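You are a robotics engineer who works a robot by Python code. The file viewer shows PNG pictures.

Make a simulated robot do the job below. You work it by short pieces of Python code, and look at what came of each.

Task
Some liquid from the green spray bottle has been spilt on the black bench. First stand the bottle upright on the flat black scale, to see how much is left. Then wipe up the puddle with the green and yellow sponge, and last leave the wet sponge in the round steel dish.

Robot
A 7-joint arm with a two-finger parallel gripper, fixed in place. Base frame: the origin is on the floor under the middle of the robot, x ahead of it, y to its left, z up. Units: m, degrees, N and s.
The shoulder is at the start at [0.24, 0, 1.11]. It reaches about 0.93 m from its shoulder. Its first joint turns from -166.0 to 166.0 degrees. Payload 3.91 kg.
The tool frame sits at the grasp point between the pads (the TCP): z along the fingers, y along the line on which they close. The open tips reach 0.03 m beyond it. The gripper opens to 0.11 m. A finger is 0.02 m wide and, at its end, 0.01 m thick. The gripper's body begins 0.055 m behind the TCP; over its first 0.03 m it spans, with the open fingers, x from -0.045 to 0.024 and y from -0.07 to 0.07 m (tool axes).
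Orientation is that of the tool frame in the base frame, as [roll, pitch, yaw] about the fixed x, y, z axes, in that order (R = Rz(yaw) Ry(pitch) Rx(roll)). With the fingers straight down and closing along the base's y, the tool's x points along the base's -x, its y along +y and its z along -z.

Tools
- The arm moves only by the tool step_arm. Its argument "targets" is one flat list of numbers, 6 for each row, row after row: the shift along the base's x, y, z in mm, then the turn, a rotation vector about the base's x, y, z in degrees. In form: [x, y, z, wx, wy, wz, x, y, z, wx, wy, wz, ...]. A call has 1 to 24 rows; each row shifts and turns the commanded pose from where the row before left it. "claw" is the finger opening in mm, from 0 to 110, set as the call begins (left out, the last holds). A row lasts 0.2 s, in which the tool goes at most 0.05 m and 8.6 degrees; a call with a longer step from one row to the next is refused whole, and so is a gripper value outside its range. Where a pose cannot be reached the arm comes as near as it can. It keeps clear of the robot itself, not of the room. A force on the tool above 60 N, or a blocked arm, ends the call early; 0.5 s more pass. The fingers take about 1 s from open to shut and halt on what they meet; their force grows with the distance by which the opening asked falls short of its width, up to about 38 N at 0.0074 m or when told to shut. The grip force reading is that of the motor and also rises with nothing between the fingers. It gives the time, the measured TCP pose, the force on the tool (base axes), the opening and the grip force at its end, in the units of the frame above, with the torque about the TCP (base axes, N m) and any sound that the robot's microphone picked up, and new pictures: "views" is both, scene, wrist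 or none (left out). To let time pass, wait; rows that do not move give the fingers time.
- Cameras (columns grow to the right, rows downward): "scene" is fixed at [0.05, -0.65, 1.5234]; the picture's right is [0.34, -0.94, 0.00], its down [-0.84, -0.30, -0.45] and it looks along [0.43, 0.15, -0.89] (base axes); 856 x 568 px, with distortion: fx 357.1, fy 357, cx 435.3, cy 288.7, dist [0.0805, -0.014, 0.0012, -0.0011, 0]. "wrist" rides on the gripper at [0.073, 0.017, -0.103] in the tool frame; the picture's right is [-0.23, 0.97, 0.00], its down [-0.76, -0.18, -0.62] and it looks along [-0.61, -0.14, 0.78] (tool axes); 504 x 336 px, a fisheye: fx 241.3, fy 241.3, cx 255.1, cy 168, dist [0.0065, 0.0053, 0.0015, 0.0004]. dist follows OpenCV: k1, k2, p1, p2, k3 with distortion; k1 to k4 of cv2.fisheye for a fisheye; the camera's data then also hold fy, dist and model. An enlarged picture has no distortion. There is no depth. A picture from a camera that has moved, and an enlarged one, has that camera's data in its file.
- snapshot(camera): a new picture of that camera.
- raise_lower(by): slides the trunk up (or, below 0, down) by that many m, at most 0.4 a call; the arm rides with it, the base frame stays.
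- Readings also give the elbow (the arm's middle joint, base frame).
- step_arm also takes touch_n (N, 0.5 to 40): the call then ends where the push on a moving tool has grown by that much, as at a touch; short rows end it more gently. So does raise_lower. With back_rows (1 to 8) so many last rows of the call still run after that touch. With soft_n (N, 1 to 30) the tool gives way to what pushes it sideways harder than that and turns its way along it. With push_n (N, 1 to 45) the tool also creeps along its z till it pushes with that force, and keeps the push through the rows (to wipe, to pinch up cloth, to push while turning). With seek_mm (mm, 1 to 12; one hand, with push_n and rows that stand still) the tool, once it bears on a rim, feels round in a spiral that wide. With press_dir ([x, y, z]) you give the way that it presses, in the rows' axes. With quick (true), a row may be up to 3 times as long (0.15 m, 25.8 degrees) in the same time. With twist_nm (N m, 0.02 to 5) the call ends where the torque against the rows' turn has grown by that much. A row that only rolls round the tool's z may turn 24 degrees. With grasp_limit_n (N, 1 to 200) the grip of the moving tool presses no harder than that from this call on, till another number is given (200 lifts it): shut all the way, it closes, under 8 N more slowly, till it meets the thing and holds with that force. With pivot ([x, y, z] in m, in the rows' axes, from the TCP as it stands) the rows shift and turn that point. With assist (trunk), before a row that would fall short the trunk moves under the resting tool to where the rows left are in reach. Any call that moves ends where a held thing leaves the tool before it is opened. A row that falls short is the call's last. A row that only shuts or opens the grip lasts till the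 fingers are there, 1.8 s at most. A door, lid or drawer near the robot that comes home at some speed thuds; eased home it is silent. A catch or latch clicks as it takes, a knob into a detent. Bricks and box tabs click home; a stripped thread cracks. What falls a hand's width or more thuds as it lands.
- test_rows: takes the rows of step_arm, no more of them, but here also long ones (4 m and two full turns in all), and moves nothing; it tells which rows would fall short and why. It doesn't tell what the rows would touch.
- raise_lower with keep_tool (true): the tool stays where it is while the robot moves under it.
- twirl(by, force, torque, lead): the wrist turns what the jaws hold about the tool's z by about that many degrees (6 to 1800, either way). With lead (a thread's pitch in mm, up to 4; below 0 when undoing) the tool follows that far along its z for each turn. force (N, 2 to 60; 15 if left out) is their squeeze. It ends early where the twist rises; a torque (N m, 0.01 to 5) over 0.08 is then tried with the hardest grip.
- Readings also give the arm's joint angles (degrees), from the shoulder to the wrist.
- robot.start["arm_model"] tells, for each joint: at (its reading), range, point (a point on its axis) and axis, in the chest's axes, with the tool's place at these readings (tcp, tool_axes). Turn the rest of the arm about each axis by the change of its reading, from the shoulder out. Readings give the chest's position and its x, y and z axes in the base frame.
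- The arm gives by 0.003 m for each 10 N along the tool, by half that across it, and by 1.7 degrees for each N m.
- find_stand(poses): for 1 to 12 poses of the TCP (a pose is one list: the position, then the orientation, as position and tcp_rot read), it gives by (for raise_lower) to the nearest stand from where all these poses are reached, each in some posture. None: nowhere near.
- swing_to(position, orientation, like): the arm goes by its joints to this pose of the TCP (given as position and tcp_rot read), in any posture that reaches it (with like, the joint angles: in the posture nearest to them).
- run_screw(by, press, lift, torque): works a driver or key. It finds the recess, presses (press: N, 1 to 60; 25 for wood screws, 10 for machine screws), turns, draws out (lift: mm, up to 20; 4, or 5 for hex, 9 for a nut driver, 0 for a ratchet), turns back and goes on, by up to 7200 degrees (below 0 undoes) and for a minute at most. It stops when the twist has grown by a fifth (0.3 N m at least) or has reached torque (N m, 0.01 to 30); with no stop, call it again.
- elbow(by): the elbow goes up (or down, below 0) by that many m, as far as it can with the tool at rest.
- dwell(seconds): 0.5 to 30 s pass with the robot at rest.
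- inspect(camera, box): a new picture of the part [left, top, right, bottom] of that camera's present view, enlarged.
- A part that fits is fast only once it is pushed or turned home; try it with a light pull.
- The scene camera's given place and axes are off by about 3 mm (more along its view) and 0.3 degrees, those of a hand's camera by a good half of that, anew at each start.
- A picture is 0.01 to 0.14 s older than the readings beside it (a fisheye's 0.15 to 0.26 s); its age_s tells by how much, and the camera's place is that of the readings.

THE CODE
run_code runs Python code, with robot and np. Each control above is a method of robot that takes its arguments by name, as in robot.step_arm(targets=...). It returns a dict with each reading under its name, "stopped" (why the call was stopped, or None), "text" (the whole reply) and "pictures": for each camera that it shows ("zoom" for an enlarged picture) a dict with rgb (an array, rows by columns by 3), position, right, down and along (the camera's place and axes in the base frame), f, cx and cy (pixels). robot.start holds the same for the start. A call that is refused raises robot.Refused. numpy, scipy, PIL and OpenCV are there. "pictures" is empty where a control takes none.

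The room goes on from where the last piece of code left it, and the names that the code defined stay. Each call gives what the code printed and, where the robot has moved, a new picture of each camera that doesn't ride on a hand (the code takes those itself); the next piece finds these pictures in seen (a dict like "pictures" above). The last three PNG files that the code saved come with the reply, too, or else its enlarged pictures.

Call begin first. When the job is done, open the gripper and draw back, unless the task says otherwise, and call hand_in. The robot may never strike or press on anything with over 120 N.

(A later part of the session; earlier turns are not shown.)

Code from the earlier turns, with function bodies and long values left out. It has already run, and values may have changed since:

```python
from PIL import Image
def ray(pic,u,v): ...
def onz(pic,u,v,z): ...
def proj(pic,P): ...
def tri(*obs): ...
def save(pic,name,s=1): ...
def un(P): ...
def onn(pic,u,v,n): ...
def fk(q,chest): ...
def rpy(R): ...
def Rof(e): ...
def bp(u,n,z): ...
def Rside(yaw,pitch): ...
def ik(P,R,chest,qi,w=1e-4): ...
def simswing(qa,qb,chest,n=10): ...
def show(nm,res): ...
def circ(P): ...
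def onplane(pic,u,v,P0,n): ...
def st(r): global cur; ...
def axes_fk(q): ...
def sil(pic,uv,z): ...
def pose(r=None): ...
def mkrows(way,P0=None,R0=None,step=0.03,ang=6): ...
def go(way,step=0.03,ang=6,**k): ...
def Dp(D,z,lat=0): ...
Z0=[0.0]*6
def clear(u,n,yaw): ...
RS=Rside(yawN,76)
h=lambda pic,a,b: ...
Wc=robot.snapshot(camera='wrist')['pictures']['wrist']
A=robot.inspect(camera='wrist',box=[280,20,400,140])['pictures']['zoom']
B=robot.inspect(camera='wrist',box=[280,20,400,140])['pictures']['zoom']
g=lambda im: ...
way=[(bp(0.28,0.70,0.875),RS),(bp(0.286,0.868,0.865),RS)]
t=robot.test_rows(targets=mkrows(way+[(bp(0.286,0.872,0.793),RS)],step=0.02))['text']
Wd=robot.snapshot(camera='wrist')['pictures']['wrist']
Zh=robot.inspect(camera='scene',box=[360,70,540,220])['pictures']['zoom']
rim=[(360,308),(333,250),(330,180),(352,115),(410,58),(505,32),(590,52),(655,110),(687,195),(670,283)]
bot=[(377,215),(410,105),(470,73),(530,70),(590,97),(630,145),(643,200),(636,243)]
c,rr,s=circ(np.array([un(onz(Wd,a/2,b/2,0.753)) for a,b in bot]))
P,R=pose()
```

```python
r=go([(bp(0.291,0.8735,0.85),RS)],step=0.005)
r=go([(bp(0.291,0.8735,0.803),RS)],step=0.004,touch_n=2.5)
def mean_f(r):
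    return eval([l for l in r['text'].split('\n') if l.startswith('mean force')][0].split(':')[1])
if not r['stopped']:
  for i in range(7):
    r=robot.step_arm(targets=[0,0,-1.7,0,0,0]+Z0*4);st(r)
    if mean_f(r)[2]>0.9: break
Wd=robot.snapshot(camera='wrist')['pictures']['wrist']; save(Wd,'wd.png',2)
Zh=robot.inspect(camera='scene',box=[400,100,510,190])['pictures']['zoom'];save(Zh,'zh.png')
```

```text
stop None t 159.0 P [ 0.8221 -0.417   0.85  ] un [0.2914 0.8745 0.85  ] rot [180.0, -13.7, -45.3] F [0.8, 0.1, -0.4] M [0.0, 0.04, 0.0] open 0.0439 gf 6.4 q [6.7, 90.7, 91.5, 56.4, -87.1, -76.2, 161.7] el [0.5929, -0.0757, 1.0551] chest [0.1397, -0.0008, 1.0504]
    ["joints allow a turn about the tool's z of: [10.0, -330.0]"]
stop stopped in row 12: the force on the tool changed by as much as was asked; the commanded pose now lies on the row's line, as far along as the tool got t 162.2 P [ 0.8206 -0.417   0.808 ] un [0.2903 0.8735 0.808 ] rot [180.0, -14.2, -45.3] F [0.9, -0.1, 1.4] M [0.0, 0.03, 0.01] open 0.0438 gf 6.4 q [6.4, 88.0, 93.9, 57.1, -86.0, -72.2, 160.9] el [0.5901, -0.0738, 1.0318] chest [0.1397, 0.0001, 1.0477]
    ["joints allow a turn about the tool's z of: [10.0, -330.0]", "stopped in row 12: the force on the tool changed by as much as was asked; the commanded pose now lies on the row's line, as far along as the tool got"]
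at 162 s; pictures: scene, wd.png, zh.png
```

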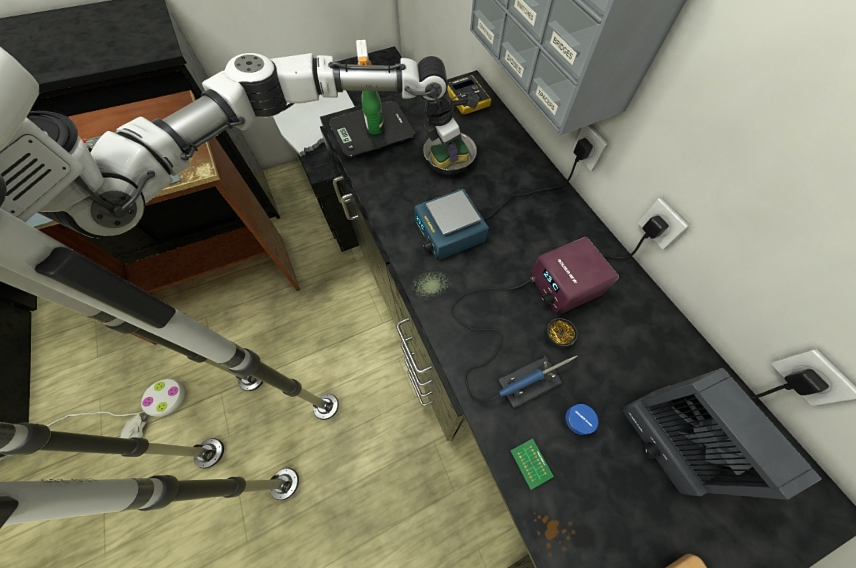

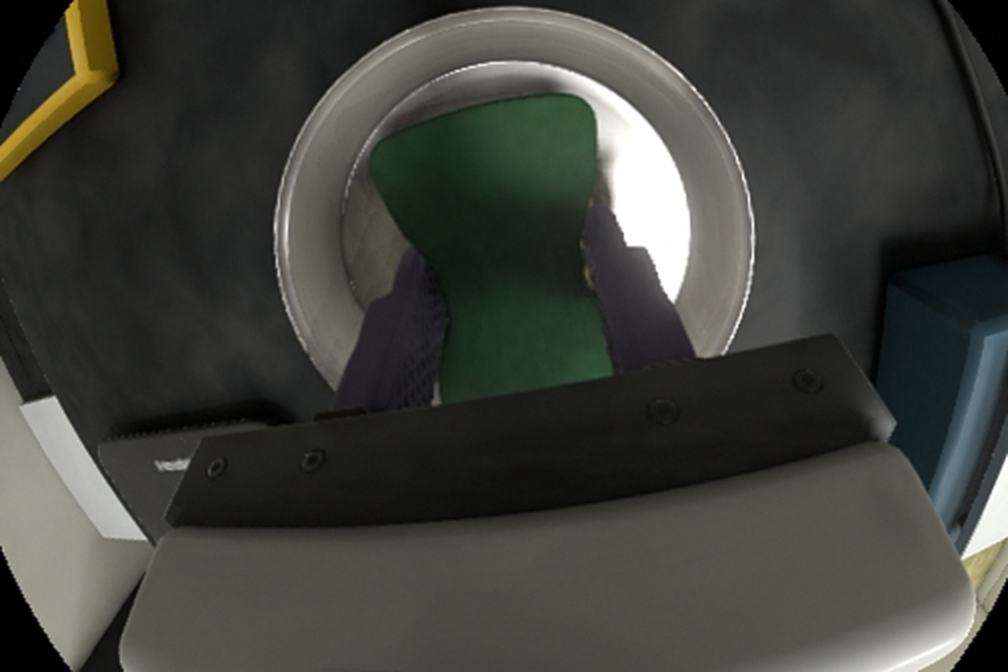

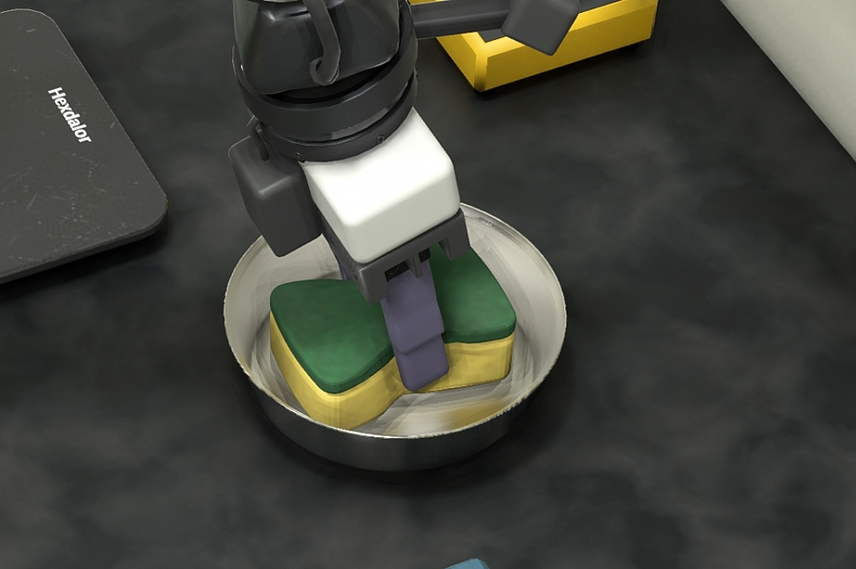

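```python
r=robot.dwell(seconds=1);st(r)
bot2=[(342,230),(350,175),(385,115),(440,76),(510,61),(580,72),(645,115),(682,175),(690,240),(678,295),(362,305)]
for z in (0.752,0.76,0.77):
    c,rr,s=circ(np.array([un(onz(Wd,a/2,b/2,z)) for a,b in bot2]));print(z,c,rr,s)
r=robot.step_arm(targets=[0,0,-1.5,0,0,0]+Z0*5);st(r)
```

```text
stop None t 163.2 P [ 0.8206 -0.417   0.808 ] un [0.2903 0.8735 0.808 ] rot [180.0, -14.2, -45.3] F [-0.4, -0.1, 1.1] M [0.03, -0.01, 0.01] open 0.0438 gf 6.4 q [6.4, 88.0, 93.9, 57.1, -86.0, -72.2, 160.9] el [0.5901, -0.0738, 1.0318] chest [0.1397, 0.0001, 1.0477]
    ['mean force: [-0.09, 0.16, 1.42]']
0.752 [0.2912 0.879 ] 0.06644971250007399 0.00025833613876491505
0.76 [0.2904 0.8808] 0.0633768934249373 0.0002463899589376624
0.77 [0.2895 0.883 ] 0.05953586958098975 0.00023145723415354477
stop None t 164.5 P [ 0.8205 -0.4169  0.8075] un [0.2903 0.8733 0.8075] rot [180.0, -14.2, -45.3] F [-0.5, 0.4, 2.5] M [0.03, 0.0, 0.01] open 0.0438 gf 6.6 q [6.3, 88.0, 93.9, 57.2, -85.9, -72.1, 160.9] el [0.5927, -0.0718, 1.0311] chest [0.1397, 0.0001, 1.0477]
    ['mean force: [-0.19, 0.14, 1.68]', "joints allow a turn about the tool's z of: [10.0, -330.0]"]
at 165 s; pictures: scene
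```

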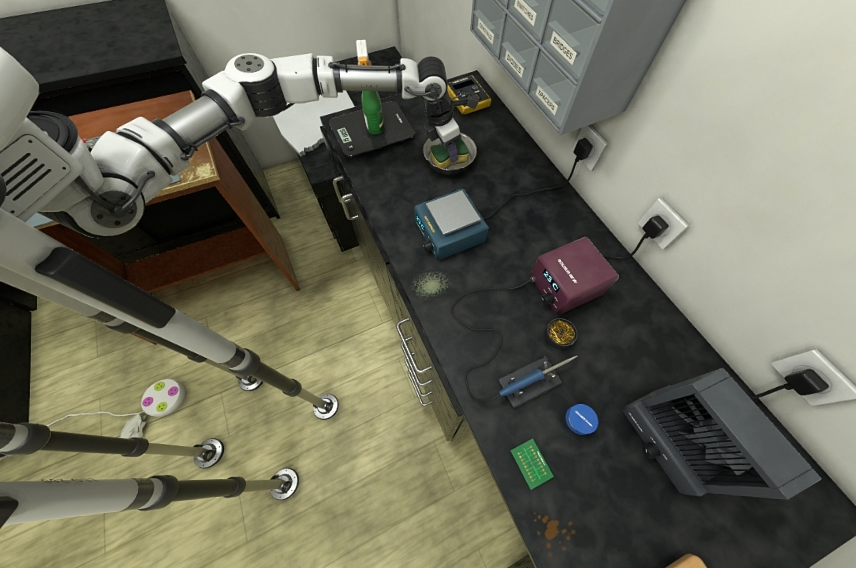

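```python
r=robot.step_arm(targets=Z0*5,claw=60);st(r)
r=robot.step_arm(targets=Z0*6,claw=80);st(r)
r=go([(bp(0.290,0.868,0.87),RS)],step=0.006)
r=robot.dwell(seconds=0.5)
Wd=robot.snapshot(camera='wrist')['pictures']['wrist']; save(Wd,'wd.png',2)
Zh=robot.inspect(camera='scene',box=[400,100,510,190])['pictures']['zoom'];save(Zh,'zh.png')
```

```text
stop None t 168.0 P [ 0.821  -0.416   0.8056] un [0.2913 0.8731 0.8056] rot [179.9, -14.3, -45.2] F [-1.2, -1.0, 1.2] M [-0.01, 0.01, 0.02] open 0.0605 gf 1.4 q [6.2, 87.9, 94.0, 57.4, -85.8, -72.0, 160.7] el [0.5913, -0.0756, 1.0309] chest [0.1398, -0.0, 1.0476]
    ['mean force: [0.14, 0.09, 0.46]', "joints allow a turn about the tool's z of: [10.0, -330.0]"]
stop None t 169.8 P [ 0.821  -0.4159  0.8057] un [0.2914 0.873  0.8057] rot [179.9, -14.3, -45.2] F [-0.3, 0.4, -0.1] M [0.01, 0.01, 0.03] open 0.0805 gf 0.1 q [6.2, 87.9, 94.0, 57.4, -85.8, -72.0, 160.7] el [0.5913, -0.0756, 1.0309] chest [0.1398, -0.0, 1.0476]
    ['mean force: [-0.15, -0.17, 0.19]', "joints allow a turn about the tool's z of: [10.0, -330.0]"]
stop None t 172.4 P [ 0.8182 -0.4136  0.8682] un [0.291  0.8694 0.8682] rot [-180.0, -13.8, -45.3] F [0.1, 0.1, 0.3] M [-0.04, 0.0, 0.01] open 0.0805 gf 0.0 q [5.6, 92.1, 90.1, 58.7, -87.2, -78.0, 160.6] el [0.5946, -0.0683, 1.0607] chest [0.1398, -0.0, 1.0476]
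    ["joints allow a turn about the tool's z of: [10.0, -330.0]"]
at 173 s; pictures: scene, wd.png, zh.png
```

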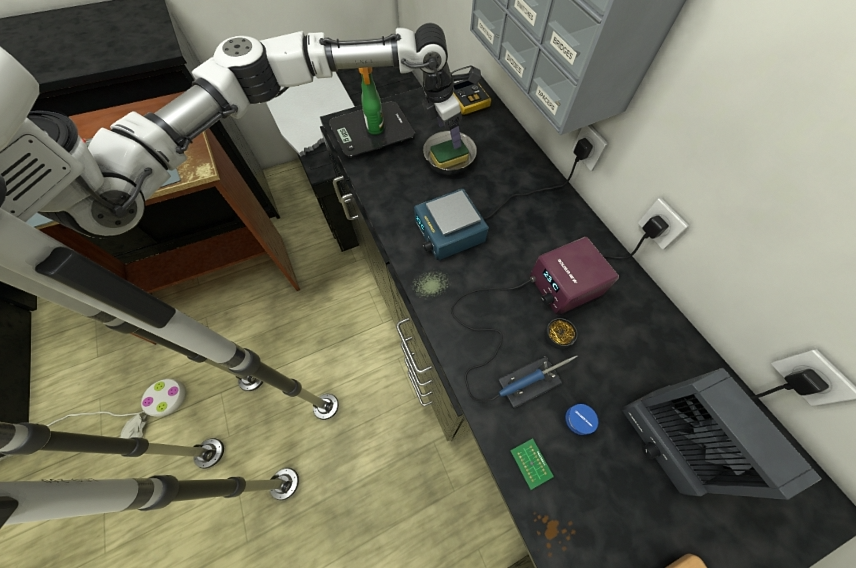

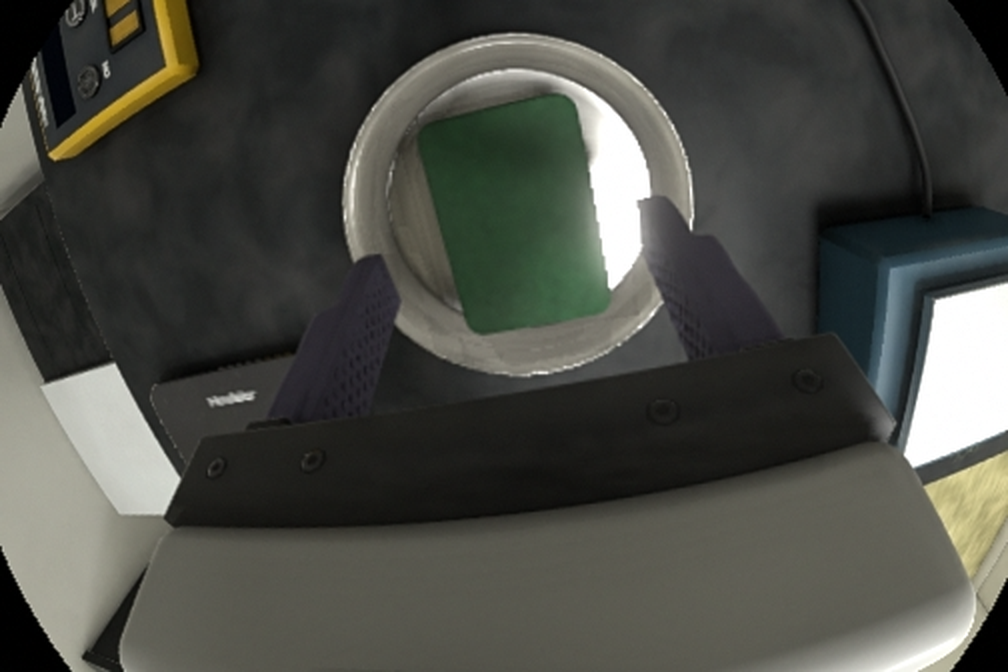

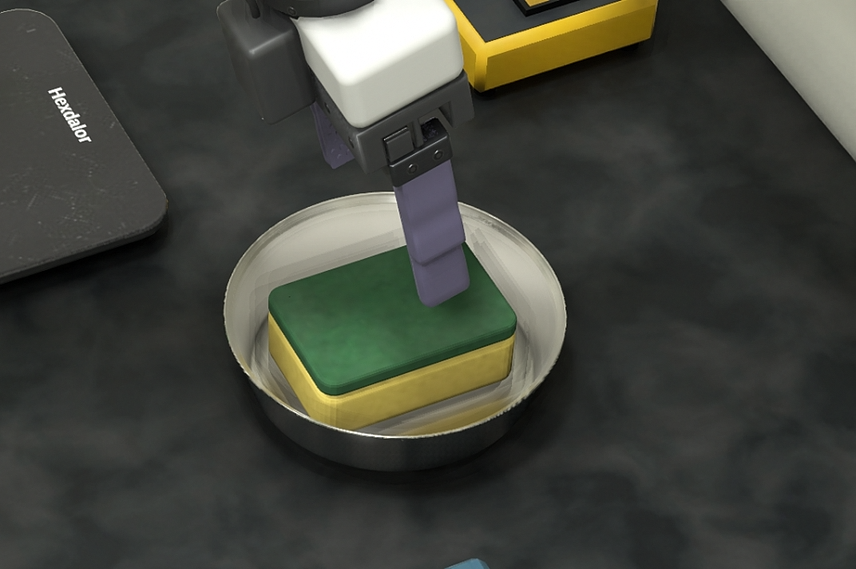

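```python
r=go([(bp(0.27,0.72,0.90),RS)],step=0.015,claw=110)
r=robot.dwell(seconds=0.5)
We=robot.snapshot(camera='wrist')['pictures']['wrist']; save(We,'we.png',2)
r=go([(bp(0.15,0.60,0.97),RS),(bp(0.0,0.52,1.02),RS)],step=0.02)
r=robot.dwell(seconds=3);st(r)
Zf=robot.inspect(camera='scene',box=[300,30,560,230])['pictures']['zoom'];save(Zf,'zf.png')
Zg=robot.inspect(camera='scene',box=[345,120,495,235])['pictures']['zoom']
Image.fromarray(g(Zg['rgb'])).save('zg.png')
```

```text
stop None t 175.5 P [ 0.6954 -0.3208  0.9014] un [0.269  0.717  0.9014] rot [-179.8, -14.1, -45.3] F [0.1, 0.3, -0.6] M [0.03, 0.02, 0.0] open 0.1103 gf 0.1 q [-16.6, 97.0, 88.4, 101.2, -88.0, -79.5, 139.7] el [0.5928, 0.0682, 1.0921] chest [0.1399, -0.0, 1.05]
    ["joints allow a turn about the tool's z of: [30.0, -310.0]"]
stop None t 180.3 P [ 0.3665 -0.3723  1.0192] un [-0.0011  0.5224  1.0192] rot [-179.7, -13.9, -45.3] F [-0.4, 0.1, 0.3] M [0.03, -0.03, 0.0] open 0.1103 gf 0.0 q [6.3, 109.2, 69.8, 126.2, -103.4, -94.4, 89.4] el [0.5711, -0.0724, 1.1786] chest [0.1404, 0.0012, 1.0471]
    ["joints allow a turn about the tool's z of: [80.0, -260.0]"]
stop None t 183.3 P [ 0.3665 -0.3723  1.0191] un [-0.0011  0.5224  1.0191] rot [-179.8, -13.8, -45.3] F [0.7, -0.7, 0.1] M [-0.01, -0.01, 0.01] open 0.1103 gf 0.1 q [6.2, 109.2, 69.8, 126.2, -103.4, -94.3, 89.5] el [0.5704, -0.0683, 1.1784] chest [0.1403, 0.001, 1.0471]
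    ['mean force: [0.06, -0.08, -0.11]']
at 183 s; pictures: scene, we.png, zf.png, zg.png
```

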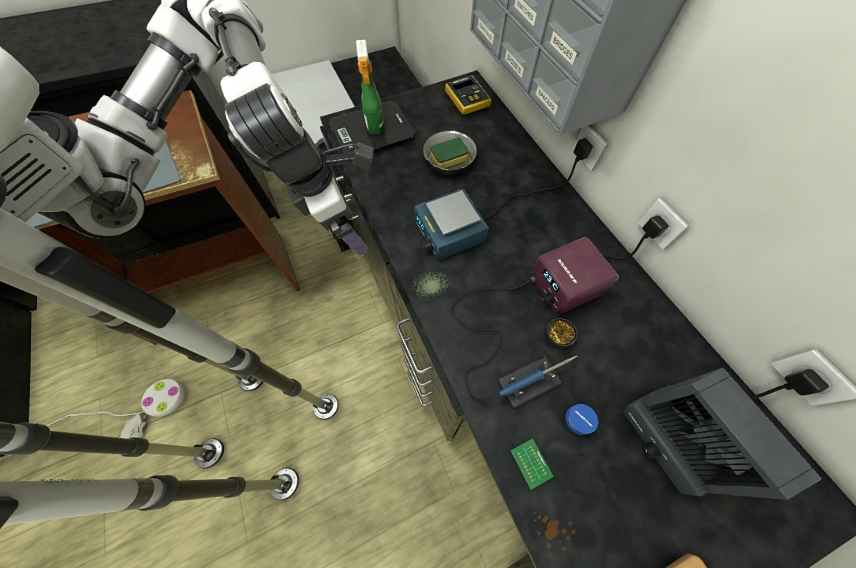

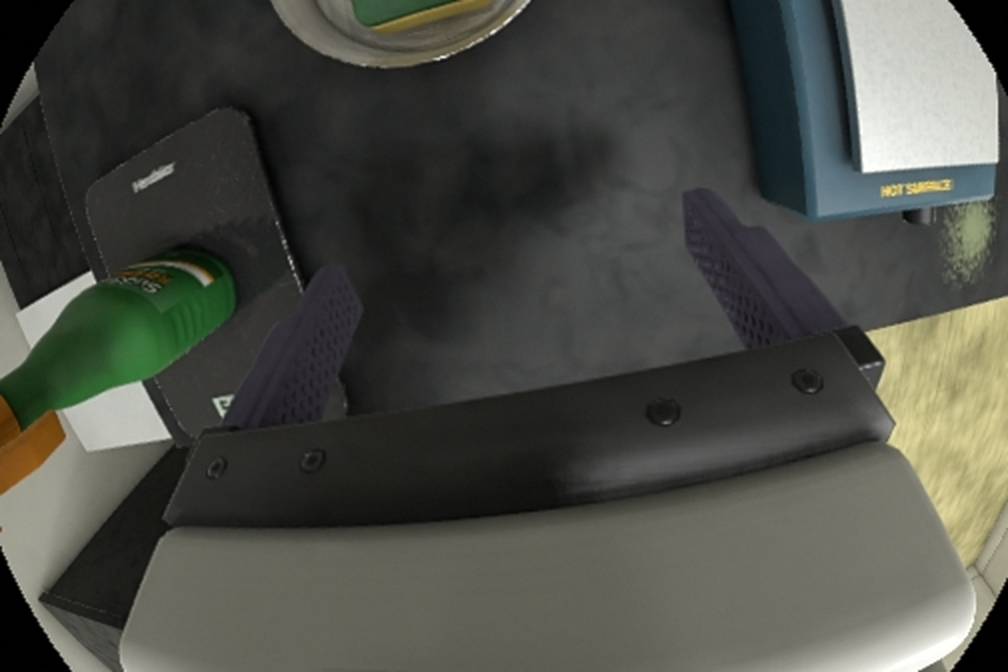

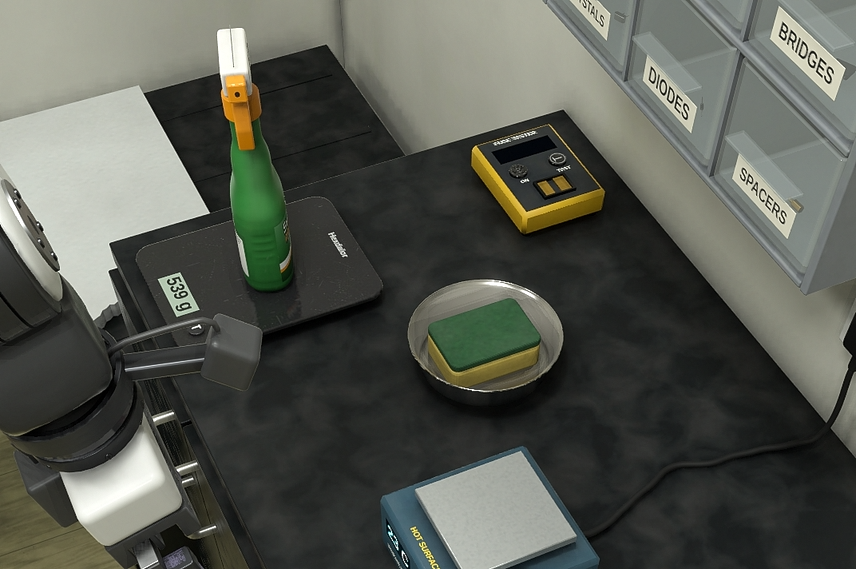

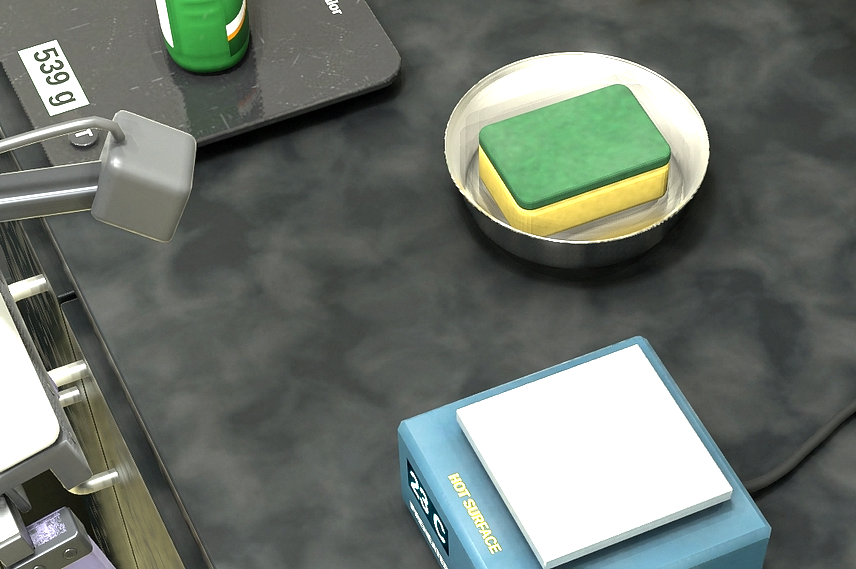

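Request:
hand_in()

```text
Handed in.
```

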